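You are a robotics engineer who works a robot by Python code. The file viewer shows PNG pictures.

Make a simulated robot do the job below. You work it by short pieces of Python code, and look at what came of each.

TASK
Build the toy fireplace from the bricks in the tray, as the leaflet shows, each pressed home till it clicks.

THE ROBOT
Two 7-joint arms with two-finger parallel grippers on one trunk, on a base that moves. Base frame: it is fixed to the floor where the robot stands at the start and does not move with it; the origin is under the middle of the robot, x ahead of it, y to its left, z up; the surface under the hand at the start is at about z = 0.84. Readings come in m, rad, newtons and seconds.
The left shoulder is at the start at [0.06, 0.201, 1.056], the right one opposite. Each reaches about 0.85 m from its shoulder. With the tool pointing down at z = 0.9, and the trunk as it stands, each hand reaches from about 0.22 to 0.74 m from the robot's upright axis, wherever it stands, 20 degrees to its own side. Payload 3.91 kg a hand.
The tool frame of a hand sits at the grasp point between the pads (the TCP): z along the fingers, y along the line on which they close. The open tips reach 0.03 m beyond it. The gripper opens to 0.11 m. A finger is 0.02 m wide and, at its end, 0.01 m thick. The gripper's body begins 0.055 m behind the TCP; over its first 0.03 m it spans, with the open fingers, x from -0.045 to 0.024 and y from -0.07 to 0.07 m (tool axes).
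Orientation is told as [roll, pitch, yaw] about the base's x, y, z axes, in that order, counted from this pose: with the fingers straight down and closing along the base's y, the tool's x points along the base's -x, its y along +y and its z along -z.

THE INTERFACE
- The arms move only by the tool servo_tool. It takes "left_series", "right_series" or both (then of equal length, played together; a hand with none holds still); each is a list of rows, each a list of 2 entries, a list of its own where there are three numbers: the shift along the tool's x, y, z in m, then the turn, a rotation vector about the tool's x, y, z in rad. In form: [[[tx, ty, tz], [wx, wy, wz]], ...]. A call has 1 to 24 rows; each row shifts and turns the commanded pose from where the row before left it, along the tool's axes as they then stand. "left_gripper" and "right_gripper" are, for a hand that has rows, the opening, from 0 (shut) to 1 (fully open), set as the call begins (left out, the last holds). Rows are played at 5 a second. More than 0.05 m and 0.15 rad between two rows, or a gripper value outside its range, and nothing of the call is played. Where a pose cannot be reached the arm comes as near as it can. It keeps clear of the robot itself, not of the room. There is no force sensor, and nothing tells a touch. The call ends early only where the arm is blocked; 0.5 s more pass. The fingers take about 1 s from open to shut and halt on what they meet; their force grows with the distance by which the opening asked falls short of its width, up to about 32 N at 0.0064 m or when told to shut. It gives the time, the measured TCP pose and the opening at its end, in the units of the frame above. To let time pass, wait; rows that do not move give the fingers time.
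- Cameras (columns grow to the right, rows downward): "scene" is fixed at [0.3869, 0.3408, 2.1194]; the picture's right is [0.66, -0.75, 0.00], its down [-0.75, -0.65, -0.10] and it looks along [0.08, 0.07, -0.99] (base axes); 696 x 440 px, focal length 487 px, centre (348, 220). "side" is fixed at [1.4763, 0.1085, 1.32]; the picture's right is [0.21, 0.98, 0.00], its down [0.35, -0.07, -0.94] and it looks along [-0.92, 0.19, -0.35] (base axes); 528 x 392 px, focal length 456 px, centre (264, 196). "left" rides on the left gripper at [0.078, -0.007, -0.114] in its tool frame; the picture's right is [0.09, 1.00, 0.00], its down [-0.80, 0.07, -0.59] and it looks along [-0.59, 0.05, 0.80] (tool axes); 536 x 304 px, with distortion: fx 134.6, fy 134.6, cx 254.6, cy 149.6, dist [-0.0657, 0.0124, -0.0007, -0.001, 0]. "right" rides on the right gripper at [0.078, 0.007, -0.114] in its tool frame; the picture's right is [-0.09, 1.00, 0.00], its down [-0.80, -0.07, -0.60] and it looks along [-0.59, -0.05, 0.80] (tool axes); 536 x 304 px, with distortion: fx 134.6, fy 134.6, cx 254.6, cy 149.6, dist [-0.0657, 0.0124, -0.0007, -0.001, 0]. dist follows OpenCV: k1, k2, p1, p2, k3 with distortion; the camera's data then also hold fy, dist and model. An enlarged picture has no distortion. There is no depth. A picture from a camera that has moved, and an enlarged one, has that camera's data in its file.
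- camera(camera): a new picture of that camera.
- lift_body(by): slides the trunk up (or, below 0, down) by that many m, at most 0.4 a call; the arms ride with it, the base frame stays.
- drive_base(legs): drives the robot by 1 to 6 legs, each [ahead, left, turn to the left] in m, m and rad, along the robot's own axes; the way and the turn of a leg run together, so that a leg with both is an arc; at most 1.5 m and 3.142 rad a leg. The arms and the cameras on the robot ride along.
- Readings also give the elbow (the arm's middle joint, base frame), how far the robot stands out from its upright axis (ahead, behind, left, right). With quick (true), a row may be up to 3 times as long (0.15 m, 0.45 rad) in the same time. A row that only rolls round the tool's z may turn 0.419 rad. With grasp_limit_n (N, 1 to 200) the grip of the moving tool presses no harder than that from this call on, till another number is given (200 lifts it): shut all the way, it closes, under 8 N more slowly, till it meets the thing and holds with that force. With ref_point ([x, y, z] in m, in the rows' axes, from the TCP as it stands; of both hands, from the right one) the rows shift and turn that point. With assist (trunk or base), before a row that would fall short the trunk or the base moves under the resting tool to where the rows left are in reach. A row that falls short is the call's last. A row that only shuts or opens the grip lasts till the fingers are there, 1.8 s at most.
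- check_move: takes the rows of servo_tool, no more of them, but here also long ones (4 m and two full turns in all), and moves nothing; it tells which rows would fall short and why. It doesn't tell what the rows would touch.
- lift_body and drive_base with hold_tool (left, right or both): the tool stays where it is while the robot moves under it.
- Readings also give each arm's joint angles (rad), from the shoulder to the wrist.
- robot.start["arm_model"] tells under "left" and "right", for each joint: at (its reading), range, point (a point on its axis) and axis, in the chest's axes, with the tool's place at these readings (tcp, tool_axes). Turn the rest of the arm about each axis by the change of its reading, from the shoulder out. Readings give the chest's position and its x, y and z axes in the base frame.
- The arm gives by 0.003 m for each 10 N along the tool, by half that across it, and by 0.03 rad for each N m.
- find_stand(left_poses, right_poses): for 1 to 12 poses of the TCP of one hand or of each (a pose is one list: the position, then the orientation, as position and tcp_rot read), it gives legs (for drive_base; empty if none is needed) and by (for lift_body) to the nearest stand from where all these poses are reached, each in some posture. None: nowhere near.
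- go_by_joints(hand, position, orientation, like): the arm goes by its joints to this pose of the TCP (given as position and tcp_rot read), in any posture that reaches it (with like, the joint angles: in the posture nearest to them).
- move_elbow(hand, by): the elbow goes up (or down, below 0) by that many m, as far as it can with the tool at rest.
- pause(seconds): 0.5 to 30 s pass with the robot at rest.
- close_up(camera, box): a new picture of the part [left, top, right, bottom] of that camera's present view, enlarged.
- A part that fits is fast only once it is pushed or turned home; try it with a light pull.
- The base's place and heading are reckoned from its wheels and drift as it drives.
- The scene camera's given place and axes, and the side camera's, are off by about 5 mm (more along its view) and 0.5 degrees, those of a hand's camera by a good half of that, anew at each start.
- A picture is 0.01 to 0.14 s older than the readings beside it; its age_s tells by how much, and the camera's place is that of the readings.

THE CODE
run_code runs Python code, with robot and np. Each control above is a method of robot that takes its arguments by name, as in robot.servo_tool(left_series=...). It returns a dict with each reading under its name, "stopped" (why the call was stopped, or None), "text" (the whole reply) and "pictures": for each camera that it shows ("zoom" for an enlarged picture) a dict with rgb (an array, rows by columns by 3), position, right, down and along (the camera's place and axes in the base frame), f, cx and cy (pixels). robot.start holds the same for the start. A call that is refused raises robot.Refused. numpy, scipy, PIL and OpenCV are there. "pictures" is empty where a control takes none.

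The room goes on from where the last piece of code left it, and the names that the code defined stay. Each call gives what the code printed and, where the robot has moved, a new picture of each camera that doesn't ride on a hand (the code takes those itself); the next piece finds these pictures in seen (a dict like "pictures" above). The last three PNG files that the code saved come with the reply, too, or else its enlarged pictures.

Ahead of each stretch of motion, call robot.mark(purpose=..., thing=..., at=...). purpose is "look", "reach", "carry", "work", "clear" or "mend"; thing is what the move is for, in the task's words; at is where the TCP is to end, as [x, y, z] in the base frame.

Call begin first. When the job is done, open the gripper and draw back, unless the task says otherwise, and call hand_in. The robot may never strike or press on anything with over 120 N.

Request:
begin()

```text
The code runs in /workdir/runs/start0.
t: 0.0
left_position: [0.3336, 0.3924, 1.0864]
left_tcp_rot: [0.001, 0.002, -0.001]
left_finger_gap: 0.1102
left_joint angles: [0.213, -0.056, -0.127, 1.792, -0.349, 1.3, -0.265]
left_elbow: [0.0407, 0.3124, 1.3746]
right_position: [0.3761, -0.0345, 1.1547]
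right_tcp_rot: [-0.002, 0.001, 0.0]
right_finger_gap: 0.1099
right_joint angles: [-0.744, 0.33, -0.068, 1.541, -0.25, 1.497, 0.723]
right_elbow: [0.1416, -0.2409, 1.3827]
trunk travel left (down, up): [-0.5, 0.09]
robot x, y, heading: [0.0039, 0.0014, -0.005]
stands out: [0.428, 0.287, 0.463, 0.312]
chest position: [0.0006, 0.0002, 1.0558]
chest axes: [[1.0, 0.0, -0.0011], [0.0, 1.0, -0.0007], [0.0011, 0.0007, 1.0]]
at 0 s; pictures: scene, side
```

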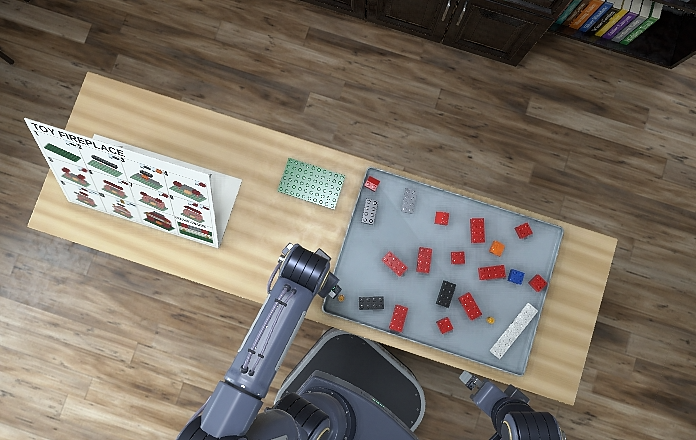

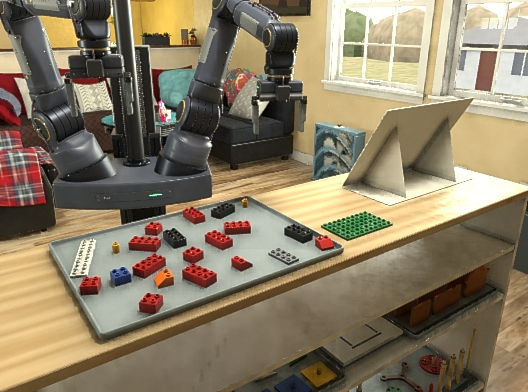

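```python
from PIL import Image
import cv2
def sv(p,name,scale=1):
    im=Image.fromarray(p['rgb'] if isinstance(p,dict) else p)
    if scale!=1: im=im.resize((int(im.width*scale),int(im.height*scale)),Image.LANCZOS)
    im.save(name)
r=robot.close_up(camera='scene',box=[15,105,235,255]); z=r['pictures']['zoom']; print(z['rgb'].shape, z.keys()); sv(z,'a.png',2)
print({k:v for k,v in z.items() if k!='rgb'})
print(robot.start.keys())
print(robot.start['arm_model'])
```

```text
(440, 696, 3) dict_keys(['position', 'right', 'down', 'along', 'f', 'cx', 'cy', 'age_s', 'rgb'])
{'position': array([0.3869, 0.3408, 2.1194]), 'right': array([ 0.6579, -0.7531,  0.    ]), 'down': array([-0.7492, -0.6545, -0.1014]), 'along': array([ 0.0763,  0.0667, -0.9948]), 'f': 1427.4, 'cx': 1002.1, 'cy': 337.3, 'age_s': 0.056}
dict_keys(['stopped', 'text', 't', 'left_position', 'left_tcp_rot', 'left_finger_gap', 'left_joint angles', 'left_elbow', 'right_position', 'right_tcp_rot', 'right_finger_gap', 'right_joint angles', 'right_elbow', 'trunk travel left (down, up)', 'robot x, y, heading', 'stands out', 'chest position', 'chest axes', 'pictures', 'arm_model'])
{'left': {'at': [0.21328, -0.05655, -0.12706, 1.79176, -0.34941, 1.30097, -0.26442], 'range': [[-2.25147, 2.25147], [-1.46608, 2.05949], [-2.56563, 2.56563], [0.03491, 2.6529], [-2.86234, 2.86234], [-2.00713, 2.00713], [-3.00197, 3.00197]], 'point': [[0.059, 0.1456, -0.1508], [0.0588, 0.2007, 0.0004], [0.0531, 0.2342, 0.096], [0.0398, 0.3124, 0.3189], [0.1327, 0.3375, 0.2924], [0.3301, 0.391, 0.2361], [0.3302, 0.391, 0.1661]], 'axis': [[-0.0011, 0.3422, 0.9396], [-0.2113, 0.9183, -0.3347], [0.0563, -0.3305, -0.9422], [-0.3333, 0.8833, -0.3297], [-0.9306, -0.252, 0.2655], [-0.2613, 0.9653, 0.0004], [-0.0011, -0.0007, 1.0]], 'slides': [False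, False, False, False, False, False, False], 'tcp': [0.3303, 0.3911, 0.0311], 'tool_axes': [[-1.0, 0.0001, -0.0011], [0.0001, 1.0, 0.0007], [0.0011, 0.0007, -1.0]]}, 'right': {'at': [-0.74264, 0.33039, -0.06772, 1.54025, -0.24976, 1.49767, 0.72326], 'range': [[-2.25147, 2.25147], [-1.46608, 2.05949], [-2.56563, 2.56563], [0.03491, 2.6529], [-2.86234, 2.86234], [-2.00713, 2.00713], [-3.00197, 3.00197]], 'point': [[0.059, -0.1469, -0.151], [0.0588, -0.2022, 0.0001], [0.0829, -0.2142, 0.0979], [0.1392, -0.2423, 0.326], [0.2139, -0.1765, 0.3188], [0.3726, -0.0365, 0.3036], [0.3727, -0.0364, 0.2336]], 'axis': [[0.0011, 0.3436, -0.9391], [-0.6765, 0.6918, 0.2523], [0.2379, -0.1189, 0.964], [-0.6278, 0.7385, 0.2461], [0.748, 0.6598, -0.0716], [-0.6615, 0.7499, -0.0004], [0.0014, 0.0007, -1.0]], 'slides': [False, False, False, False, False, False, False], 'tcp': [0.3729, -0.0364, 0.0986], 'tool_axes': [[-1.0, 0.0004, -0.0014], [0.0004, 1.0, 0.0007], [0.0014, 0.0007, -1.0]]}}
at 0 s; pictures: a.png
```

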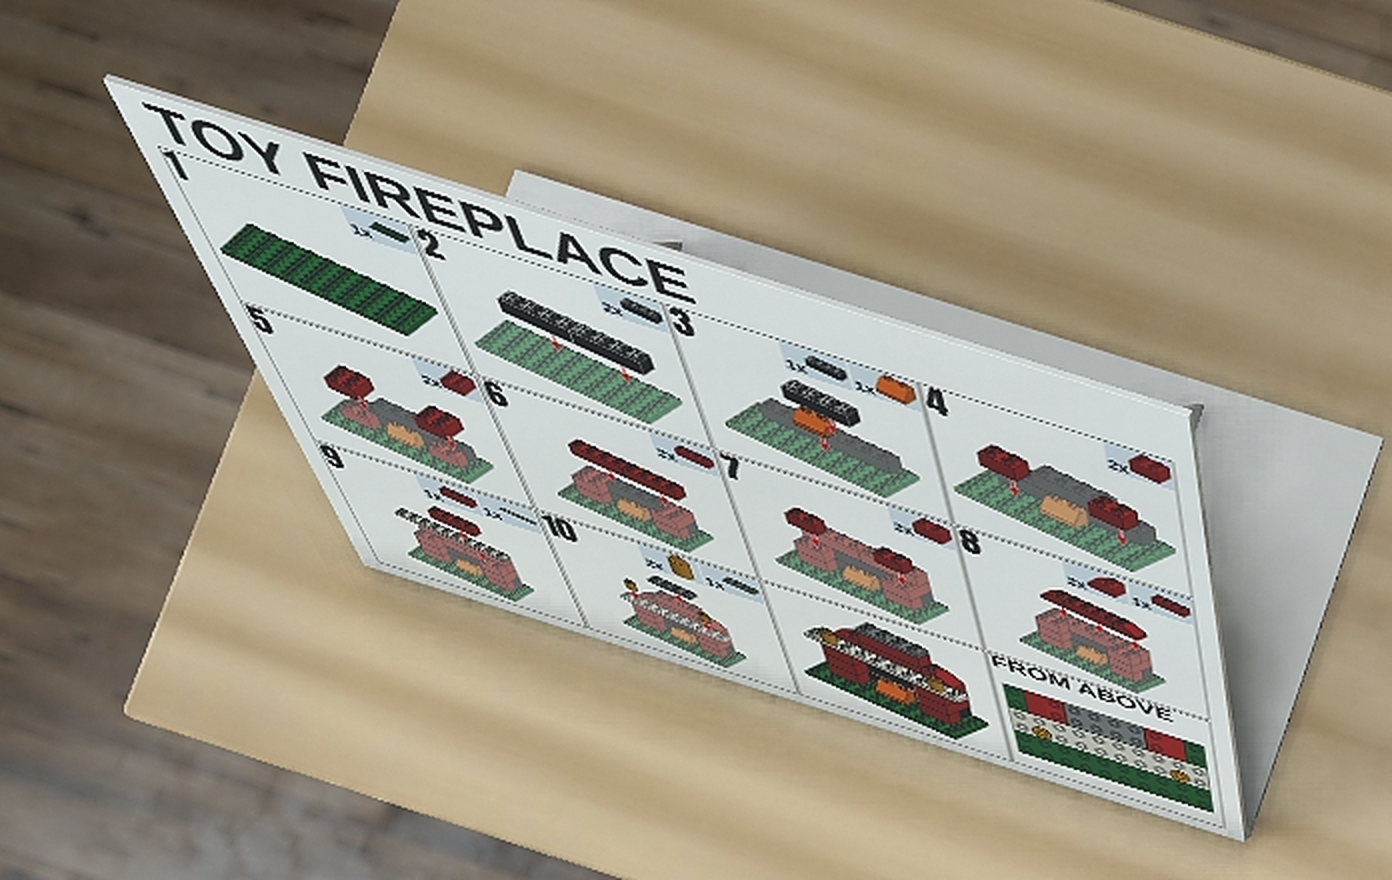

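```python
S=robot.start['pictures']['scene']; SD=robot.start['pictures']['side']
def ray(p,u,v):
    d=p['along']+p['right']*(u-p['cx'])/p['f']+p['down']*(v-p['cy'])/p.get('fy',p['f'])
    return d/np.linalg.norm(d)
def hit(p,u,v,z):
    d=ray(p,u,v); return p['position']+d*(z-p['position'][2])/d[2]
def proj(p,X):
    X=np.asarray(X,float)-p['position']
    w=X@p['along']
    return np.stack([p['cx']+p['f']*(X@p['right'])/w, p['cy']+p.get('fy',p['f'])*(X@p['down'])/w],-1)
def mosaic(cam,box,k=6,reps=1):
    P=robot.start['pictures'][cam]
    H,W=P['rgb'].shape[:2]
    w,h=W/k,H/k
    x0,y0,x1,y1=box
    Wm,Hm=int((x1-x0)*k),int((y1-y0)*k)
    acc=np.zeros((Hm,Wm,3)); cnt=np.zeros((Hm,Wm,1))
    nx=max(1,int(np.ceil((x1-x0-w)/(w*0.9)))+1); ny=max(1,int(np.ceil((y1-y0-h)/(h*0.9)))+1)
    out=None
    for xa in np.linspace(x0,max(x0,x1-w),nx):
        for ya in np.linspace(y0,max(y0,y1-h),ny):
          for _ in range(reps):
            z=robot.close_up(camera=cam,box=[xa,ya,xa+w,ya+h])['pictures']['zoom']
            if out is None:
                out=dict(z); out['f']=P['f']*k; out['cx']=(P['cx']-x0)*k; out['cy']=(P['cy']-y0)*k
            s=out['f']/z['f']
            M=np.array([[s,0,out['cx']-s*z['cx']],[0,s,out['cy']-s*z['cy']]])
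            acc+=cv2.warpAffine(z['rgb'].astype(np.float32),M,(Wm,Hm),flags=cv2.INTER_LINEAR)
            cnt[...,0]+=cv2.warpAffine(np.ones(z['rgb'].shape[:2],np.float32),M,(Wm,Hm),flags=cv2.INTER_LINEAR)
    out['rgb']=np.clip(acc/np.maximum(cnt,1e-6),0,255).astype(np.uint8)
    return out
LM=mosaic('scene',[15,110,235,255],reps=2)
sv(LM,'lm.png')
print(LM['rgb'].shape)
for h in ['left','right']:
    r=robot.camera(camera=h); sv(r['pictures'][h],h+'.png',2); print({k:v for k,v in r['pictures'][h].items() if k!='rgb'})
print(r['t'])
```

```text
(870, 1320, 3)
{'position': array([0.2541, 0.3854, 1.1984]), 'right': array([-8.800e-02,  9.961e-01,  3.000e-04]), 'down': array([0.8017, 0.0707, 0.5936]), 'along': array([ 0.5912,  0.0525, -0.8049]), 'f': 134.6, 'cx': 254.6, 'cy': 149.6, 'fy': 134.6, 'dist': array([-0.0657,  0.0124, -0.0007, -0.001 ,  0.    ]), 'model': 'radial', 'age_s': 0.024}
{'position': array([ 0.297 , -0.0279,  1.2666]), 'right': array([ 8.780e-02,  9.962e-01, -6.000e-04]), 'down': array([ 0.8018, -0.0704,  0.5935]), 'along': array([ 0.5912, -0.0525, -0.8048]), 'f': 134.6, 'cx': 254.6, 'cy': 149.6, 'fy': 134.6, 'dist': array([-0.0657,  0.0124, -0.0007, -0.001 ,  0.    ]), 'model': 'radial', 'age_s': 0.049}
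Traceback (most recent call last):
  File "code2", line 37, in <module>
    print(r['t'])
          ~^^^^^
KeyError: 't'
at 0 s; pictures: lm.png, left.png, right.png
```

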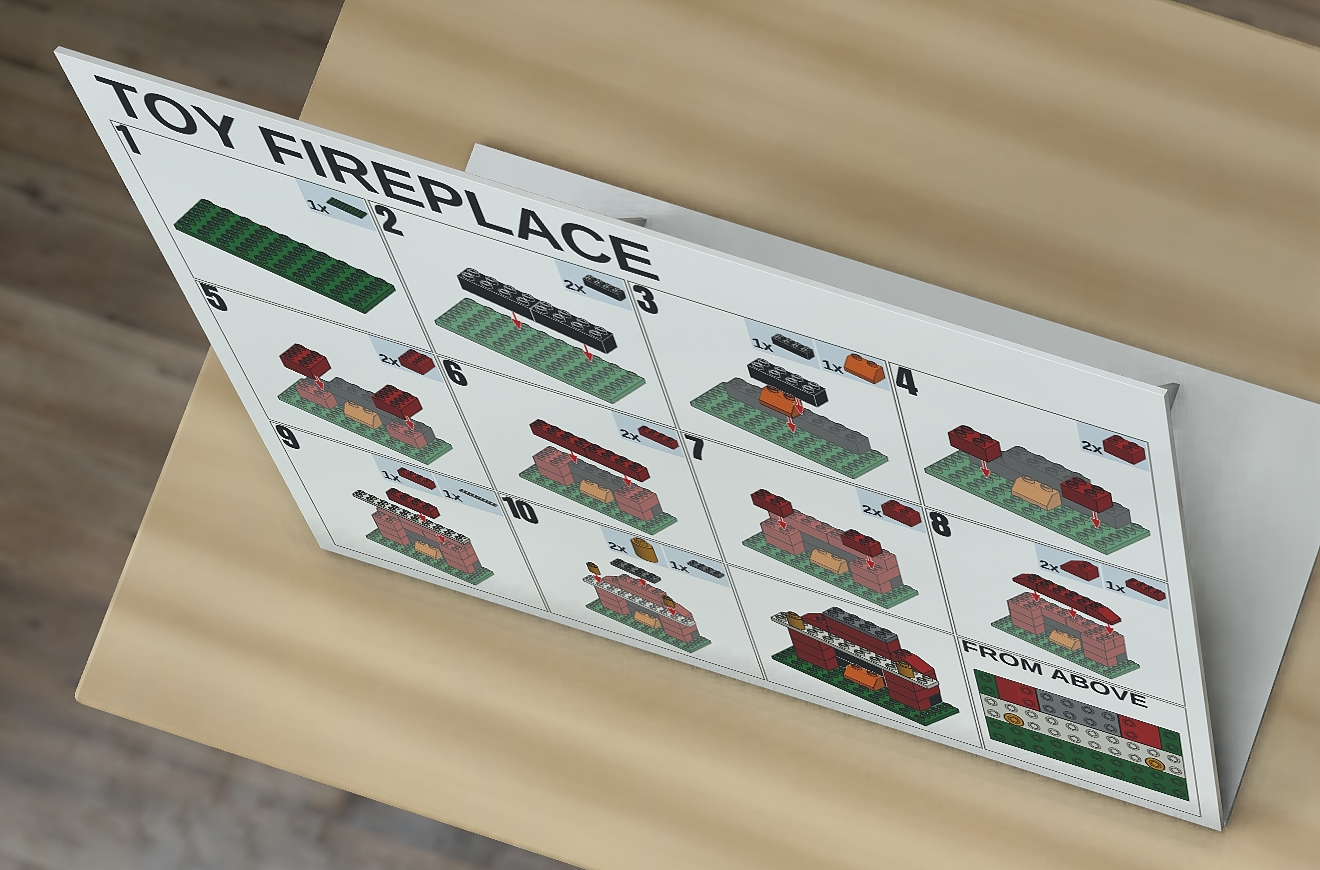

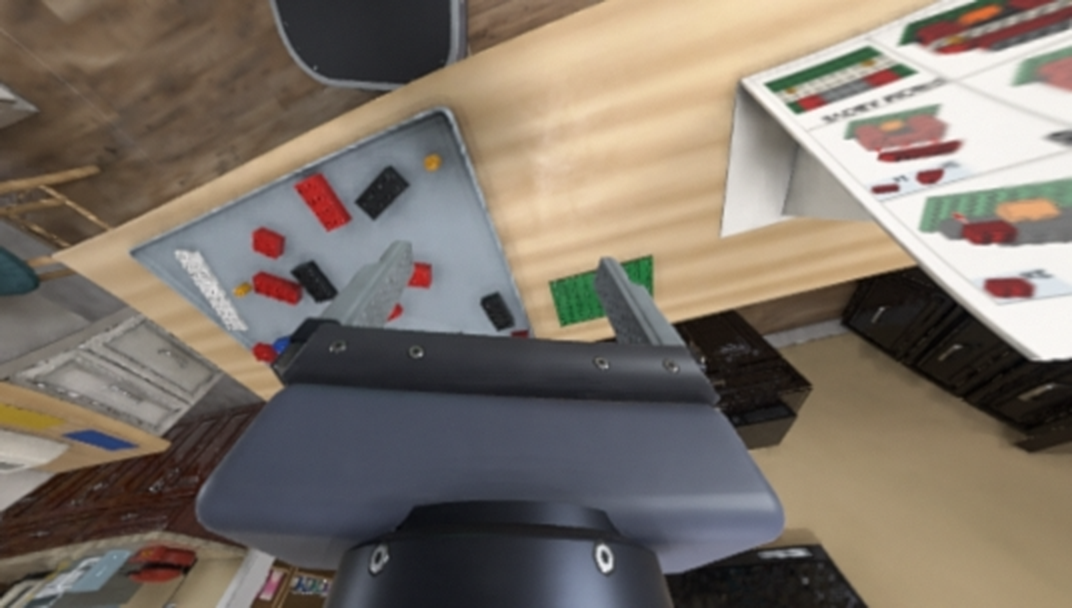

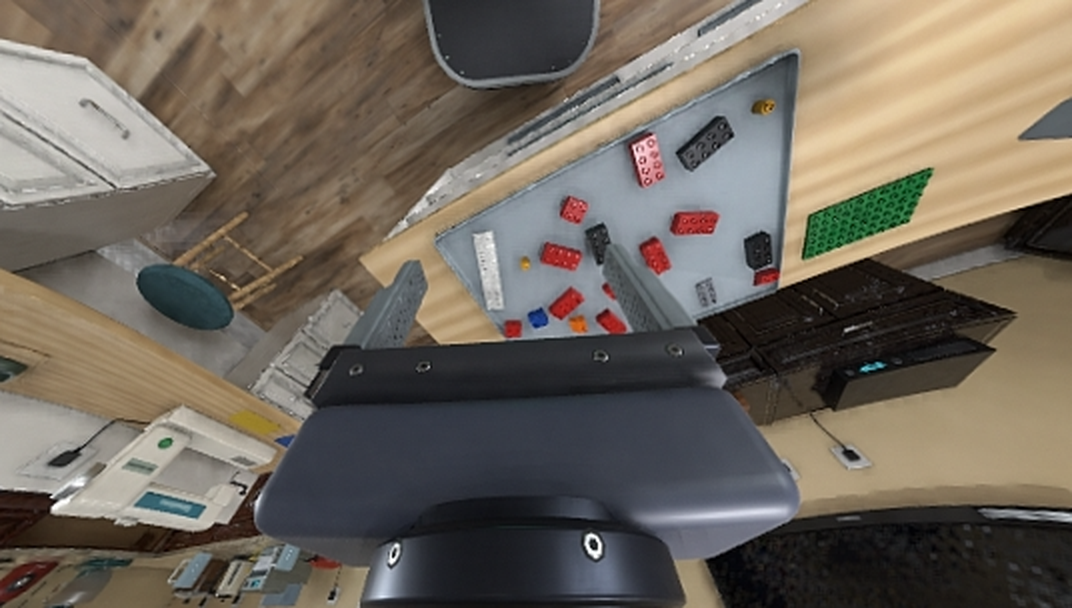

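```python
src=np.float32([[56,52],[1166,394],[1221,830],[322,548]])
W,H=2400,1500
M=cv2.getPerspectiveTransform(src,np.float32([[0,0],[W,0],[W,H],[0,H]]))
LR=cv2.warpPerspective(LM['rgb'],M,(W,H),flags=cv2.INTER_CUBIC)
sv(LR,'lr.png',0.7)
TM=mosaic('scene',[270,150,575,385])
sv(TM,'tm.png')
```

```text
at 0 s; pictures: lr.png, tm.png
```

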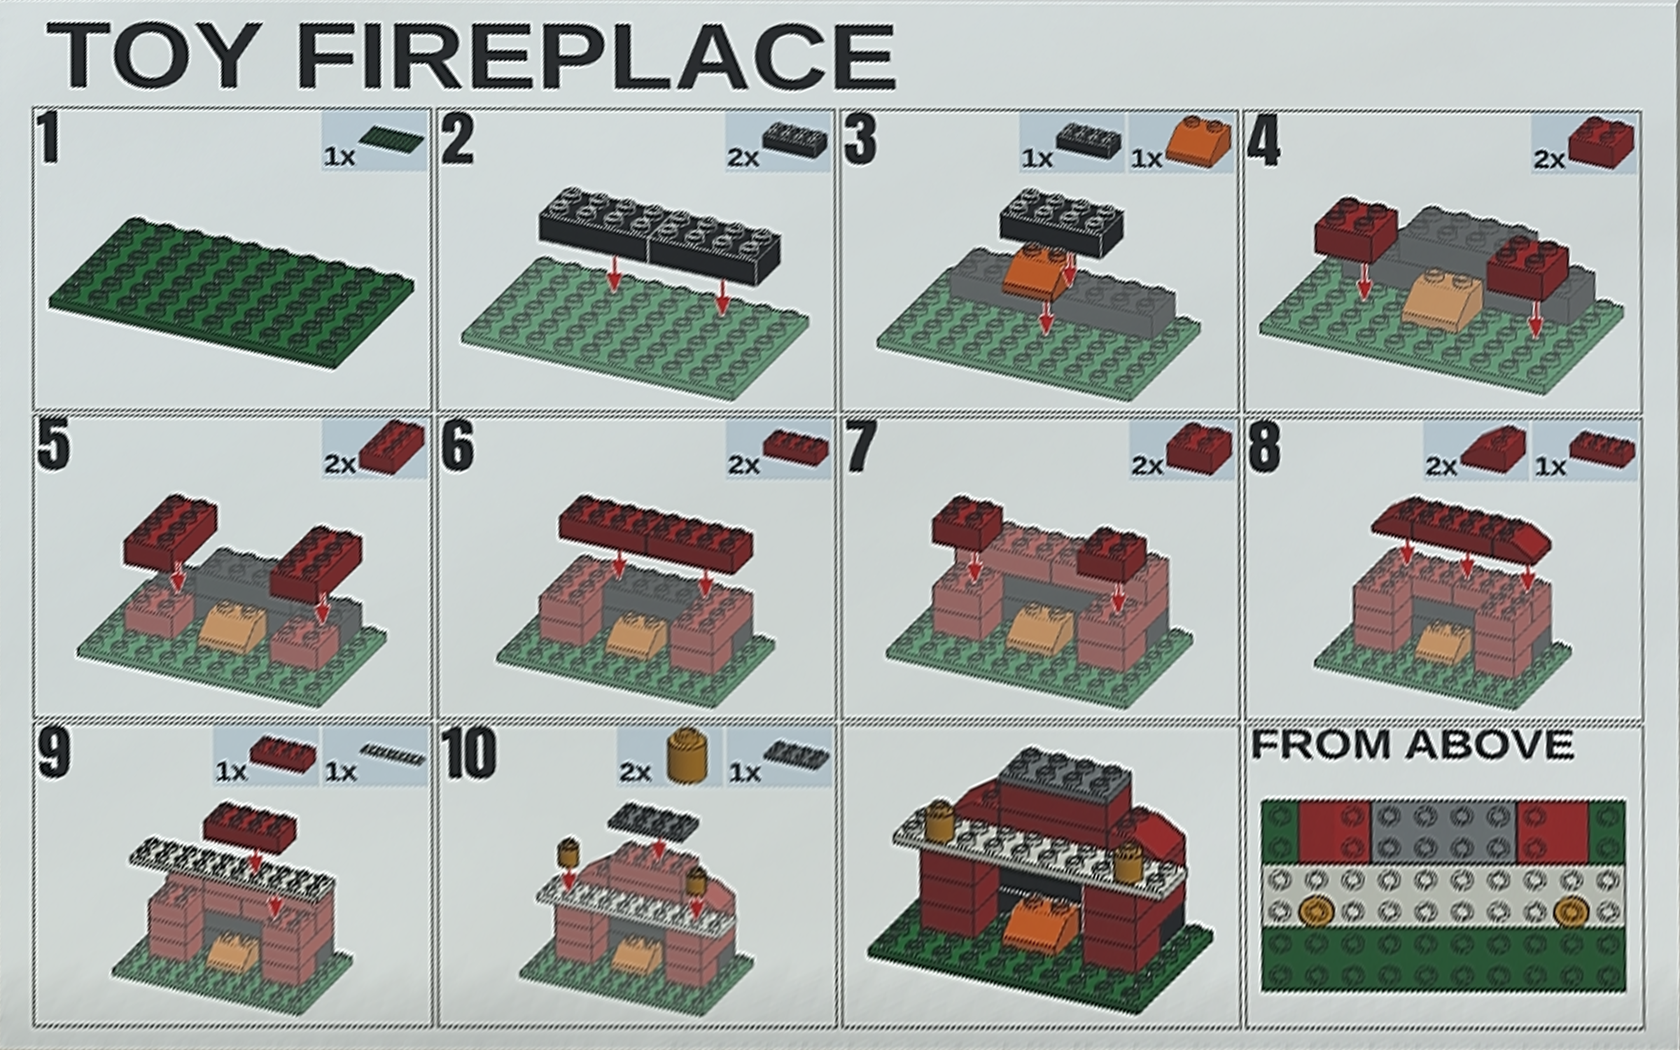

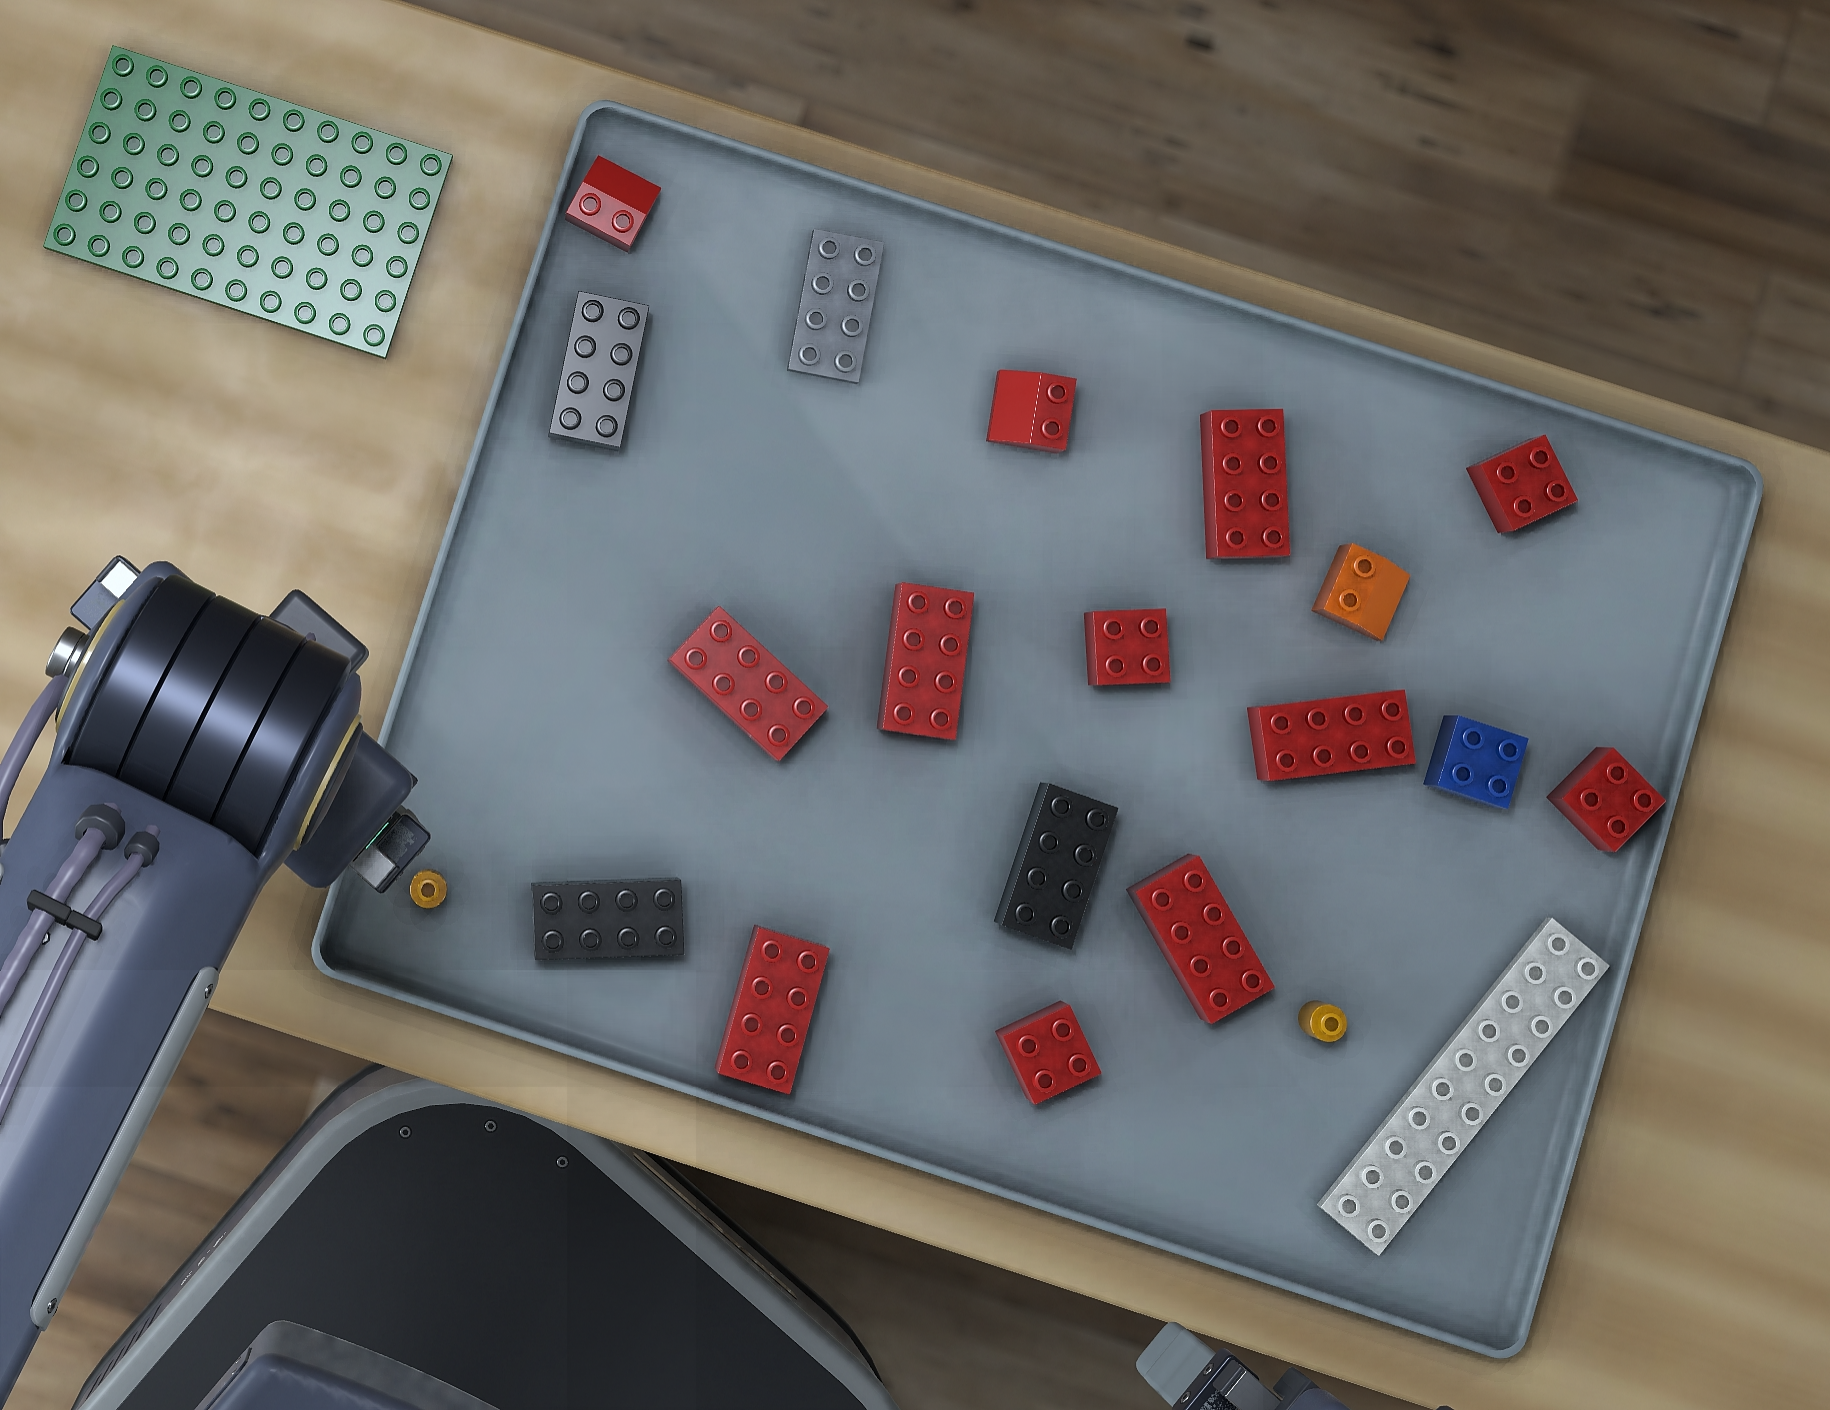

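```python
LRb=cv2.GaussianBlur(LR,(0,0),1.3)
sv(LRb[150:600,620:2360],'p1.png',1.1)
sv(LRb[590:1030,40:1780],'p2.png',1.1)
sv(LRb[1030:1480,620:2360],'p3.png',1.1)
```

```text
at 0 s; pictures: p1.png, p2.png, p3.png
```

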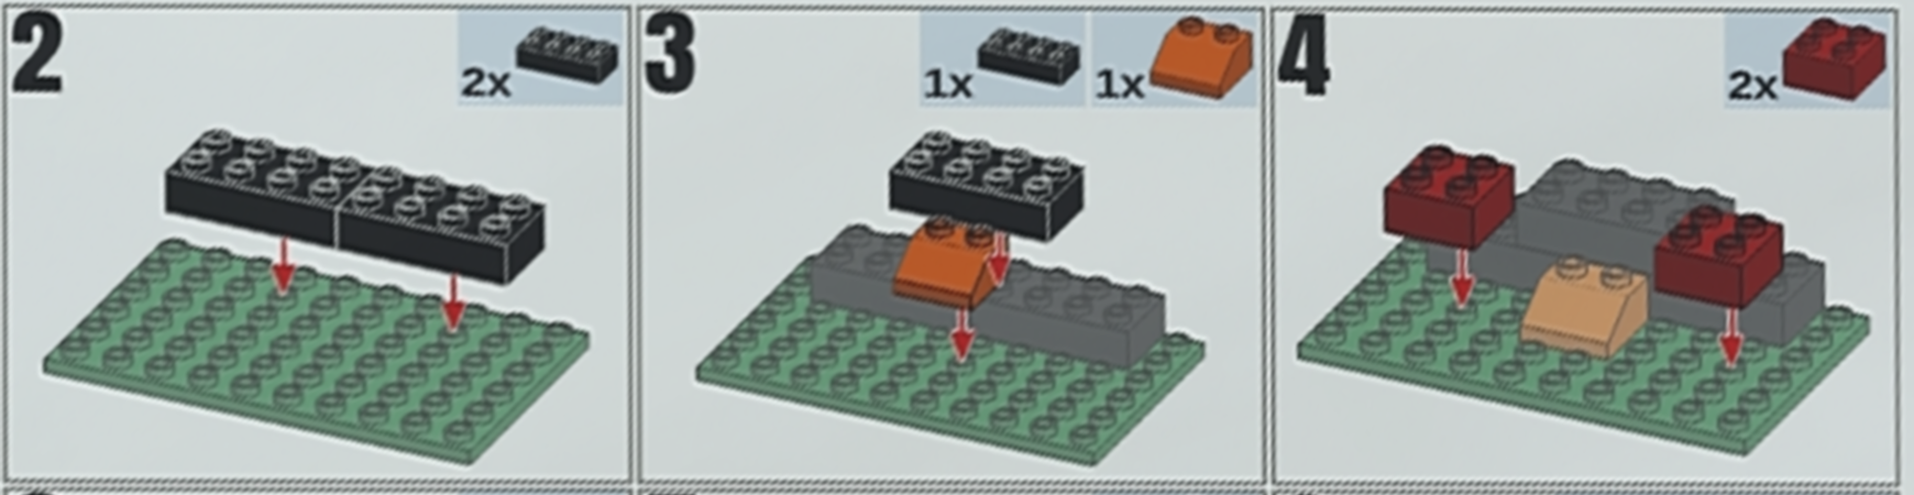

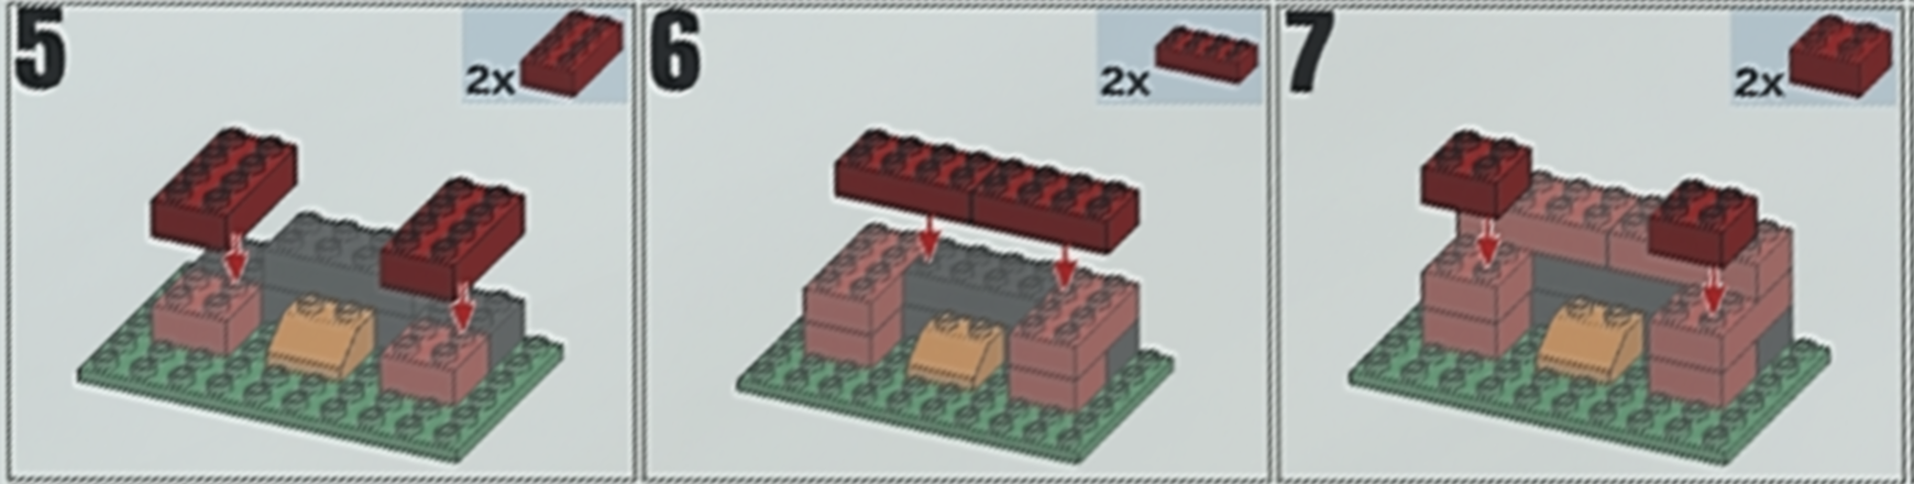

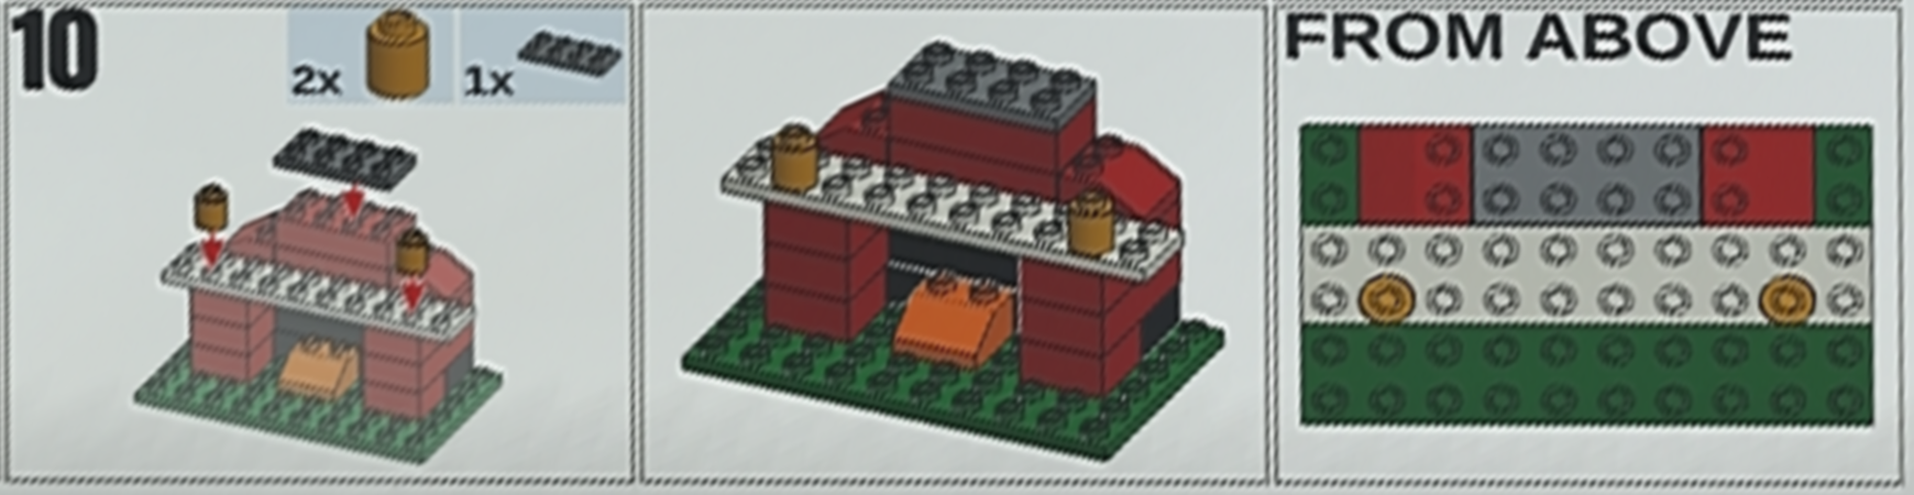

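```python
SM=mosaic('side',[40,185,400,345],k=5)
sv(SM,'sm.png')
z=robot.close_up(camera='left',box=[360,0,536,150])['pictures']['zoom']; sv(z['rgb'][::-1,::-1].copy(),'lz.png',2); print({k:v for k,v in z.items() if k!='rgb'})
```

```text
{'position': array([0.2541, 0.3854, 1.1984]), 'right': array([-8.800e-02,  9.961e-01,  3.000e-04]), 'down': array([0.8017, 0.0707, 0.5936]), 'along': array([ 0.5912,  0.0525, -0.8049]), 'f': 251.3, 'cx': -106.5, 'cy': 304.4, 'age_s': 0.024}
at 0 s; pictures: sm.png, lz.png
```

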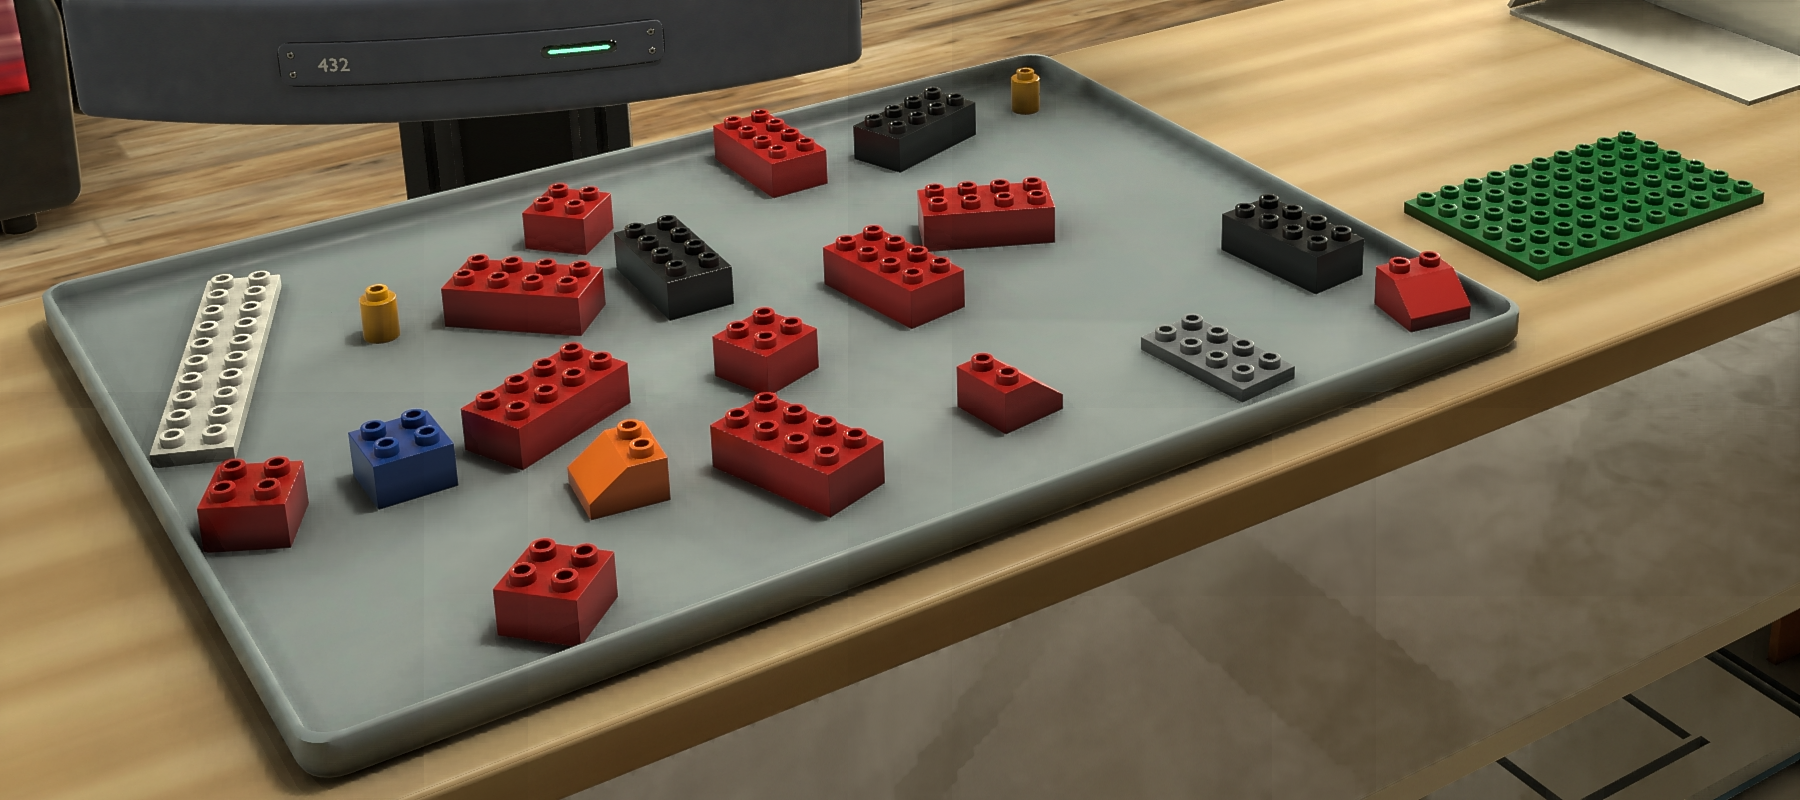

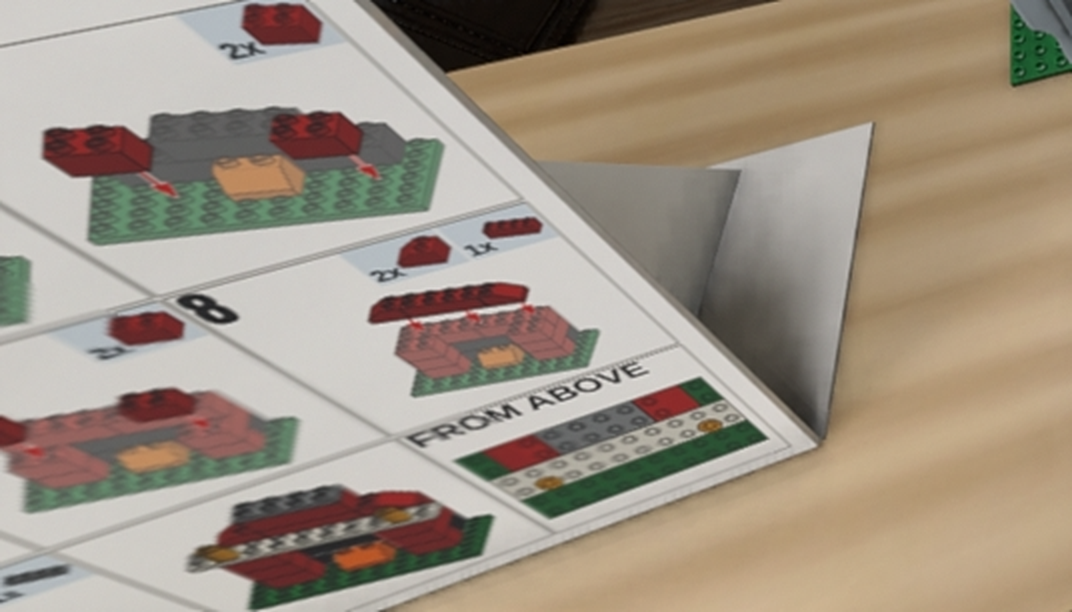

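```python
np.set_printoptions(precision=4,suppress=True,linewidth=160)
def tri(obs):
    A=np.zeros((3,3)); b=np.zeros(3)
    for p,u,v in obs:
        d=ray(p,u,v); Mx=np.eye(3)-np.outer(d,d); A+=Mx; b+=Mx@p['position']
    X=np.linalg.solve(A,b)
    return X,[np.round(proj(p,X)-[u,v],1) for p,u,v in obs]
print('plate corners')
for a,b in [((112,45),(1763,196)),((452,155),(1538,272)),((386,357),(1405,205))]:
    print(tri([(TM,*a),(SM,*b)]))
print('gold',tri([(TM,428,889),(SM,1025,71)]),tri([(TM,1331,1023),(SM,377,288)]))
for uv in [(27,228),(575,405),(617,240),(87,72)]:
    print(uv,hit(S,*uv,0.84))
sv(TM['rgb'][380:800,1060:1700],'a.png',2.5)
sv(SM['rgb'][280:660,330:900],'b.png',3)
z=robot.close_up(camera='scene',box=[250,310,456,440])['pictures']['zoom']; sv(z,'c.png',2); ZB=z
```

```text
plate corners
(array([0.5056, 0.653 , 0.8415]), [array([3.6, 7.7]), array([ 7.3, -1.2])])
(array([0.5679, 0.5061, 0.8431]), [array([3.8, 7. ]), array([ 7.4, -0.8])])
(array([0.4812, 0.469 , 0.8425]), [array([3.6, 6. ]), array([ 6. , -0.5])])
gold (array([0.3206, 0.3028, 0.8672]), [array([4.6, 6.1]), array([5.8, 0.1])]) (array([ 0.5298, -0.0209,  0.8697]), [array([6.6, 5.6]), array([8.1, 1.2])])
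(27, 228) [-0.0882  1.0505  0.84  ]
(575, 405) [ 0.5087 -0.3197  0.84  ]
(617, 240) [ 0.911  -0.1414  0.84  ]
(87, 72) [0.3222 1.2297 0.84  ]
at 0 s; pictures: a.png, b.png, c.png
```

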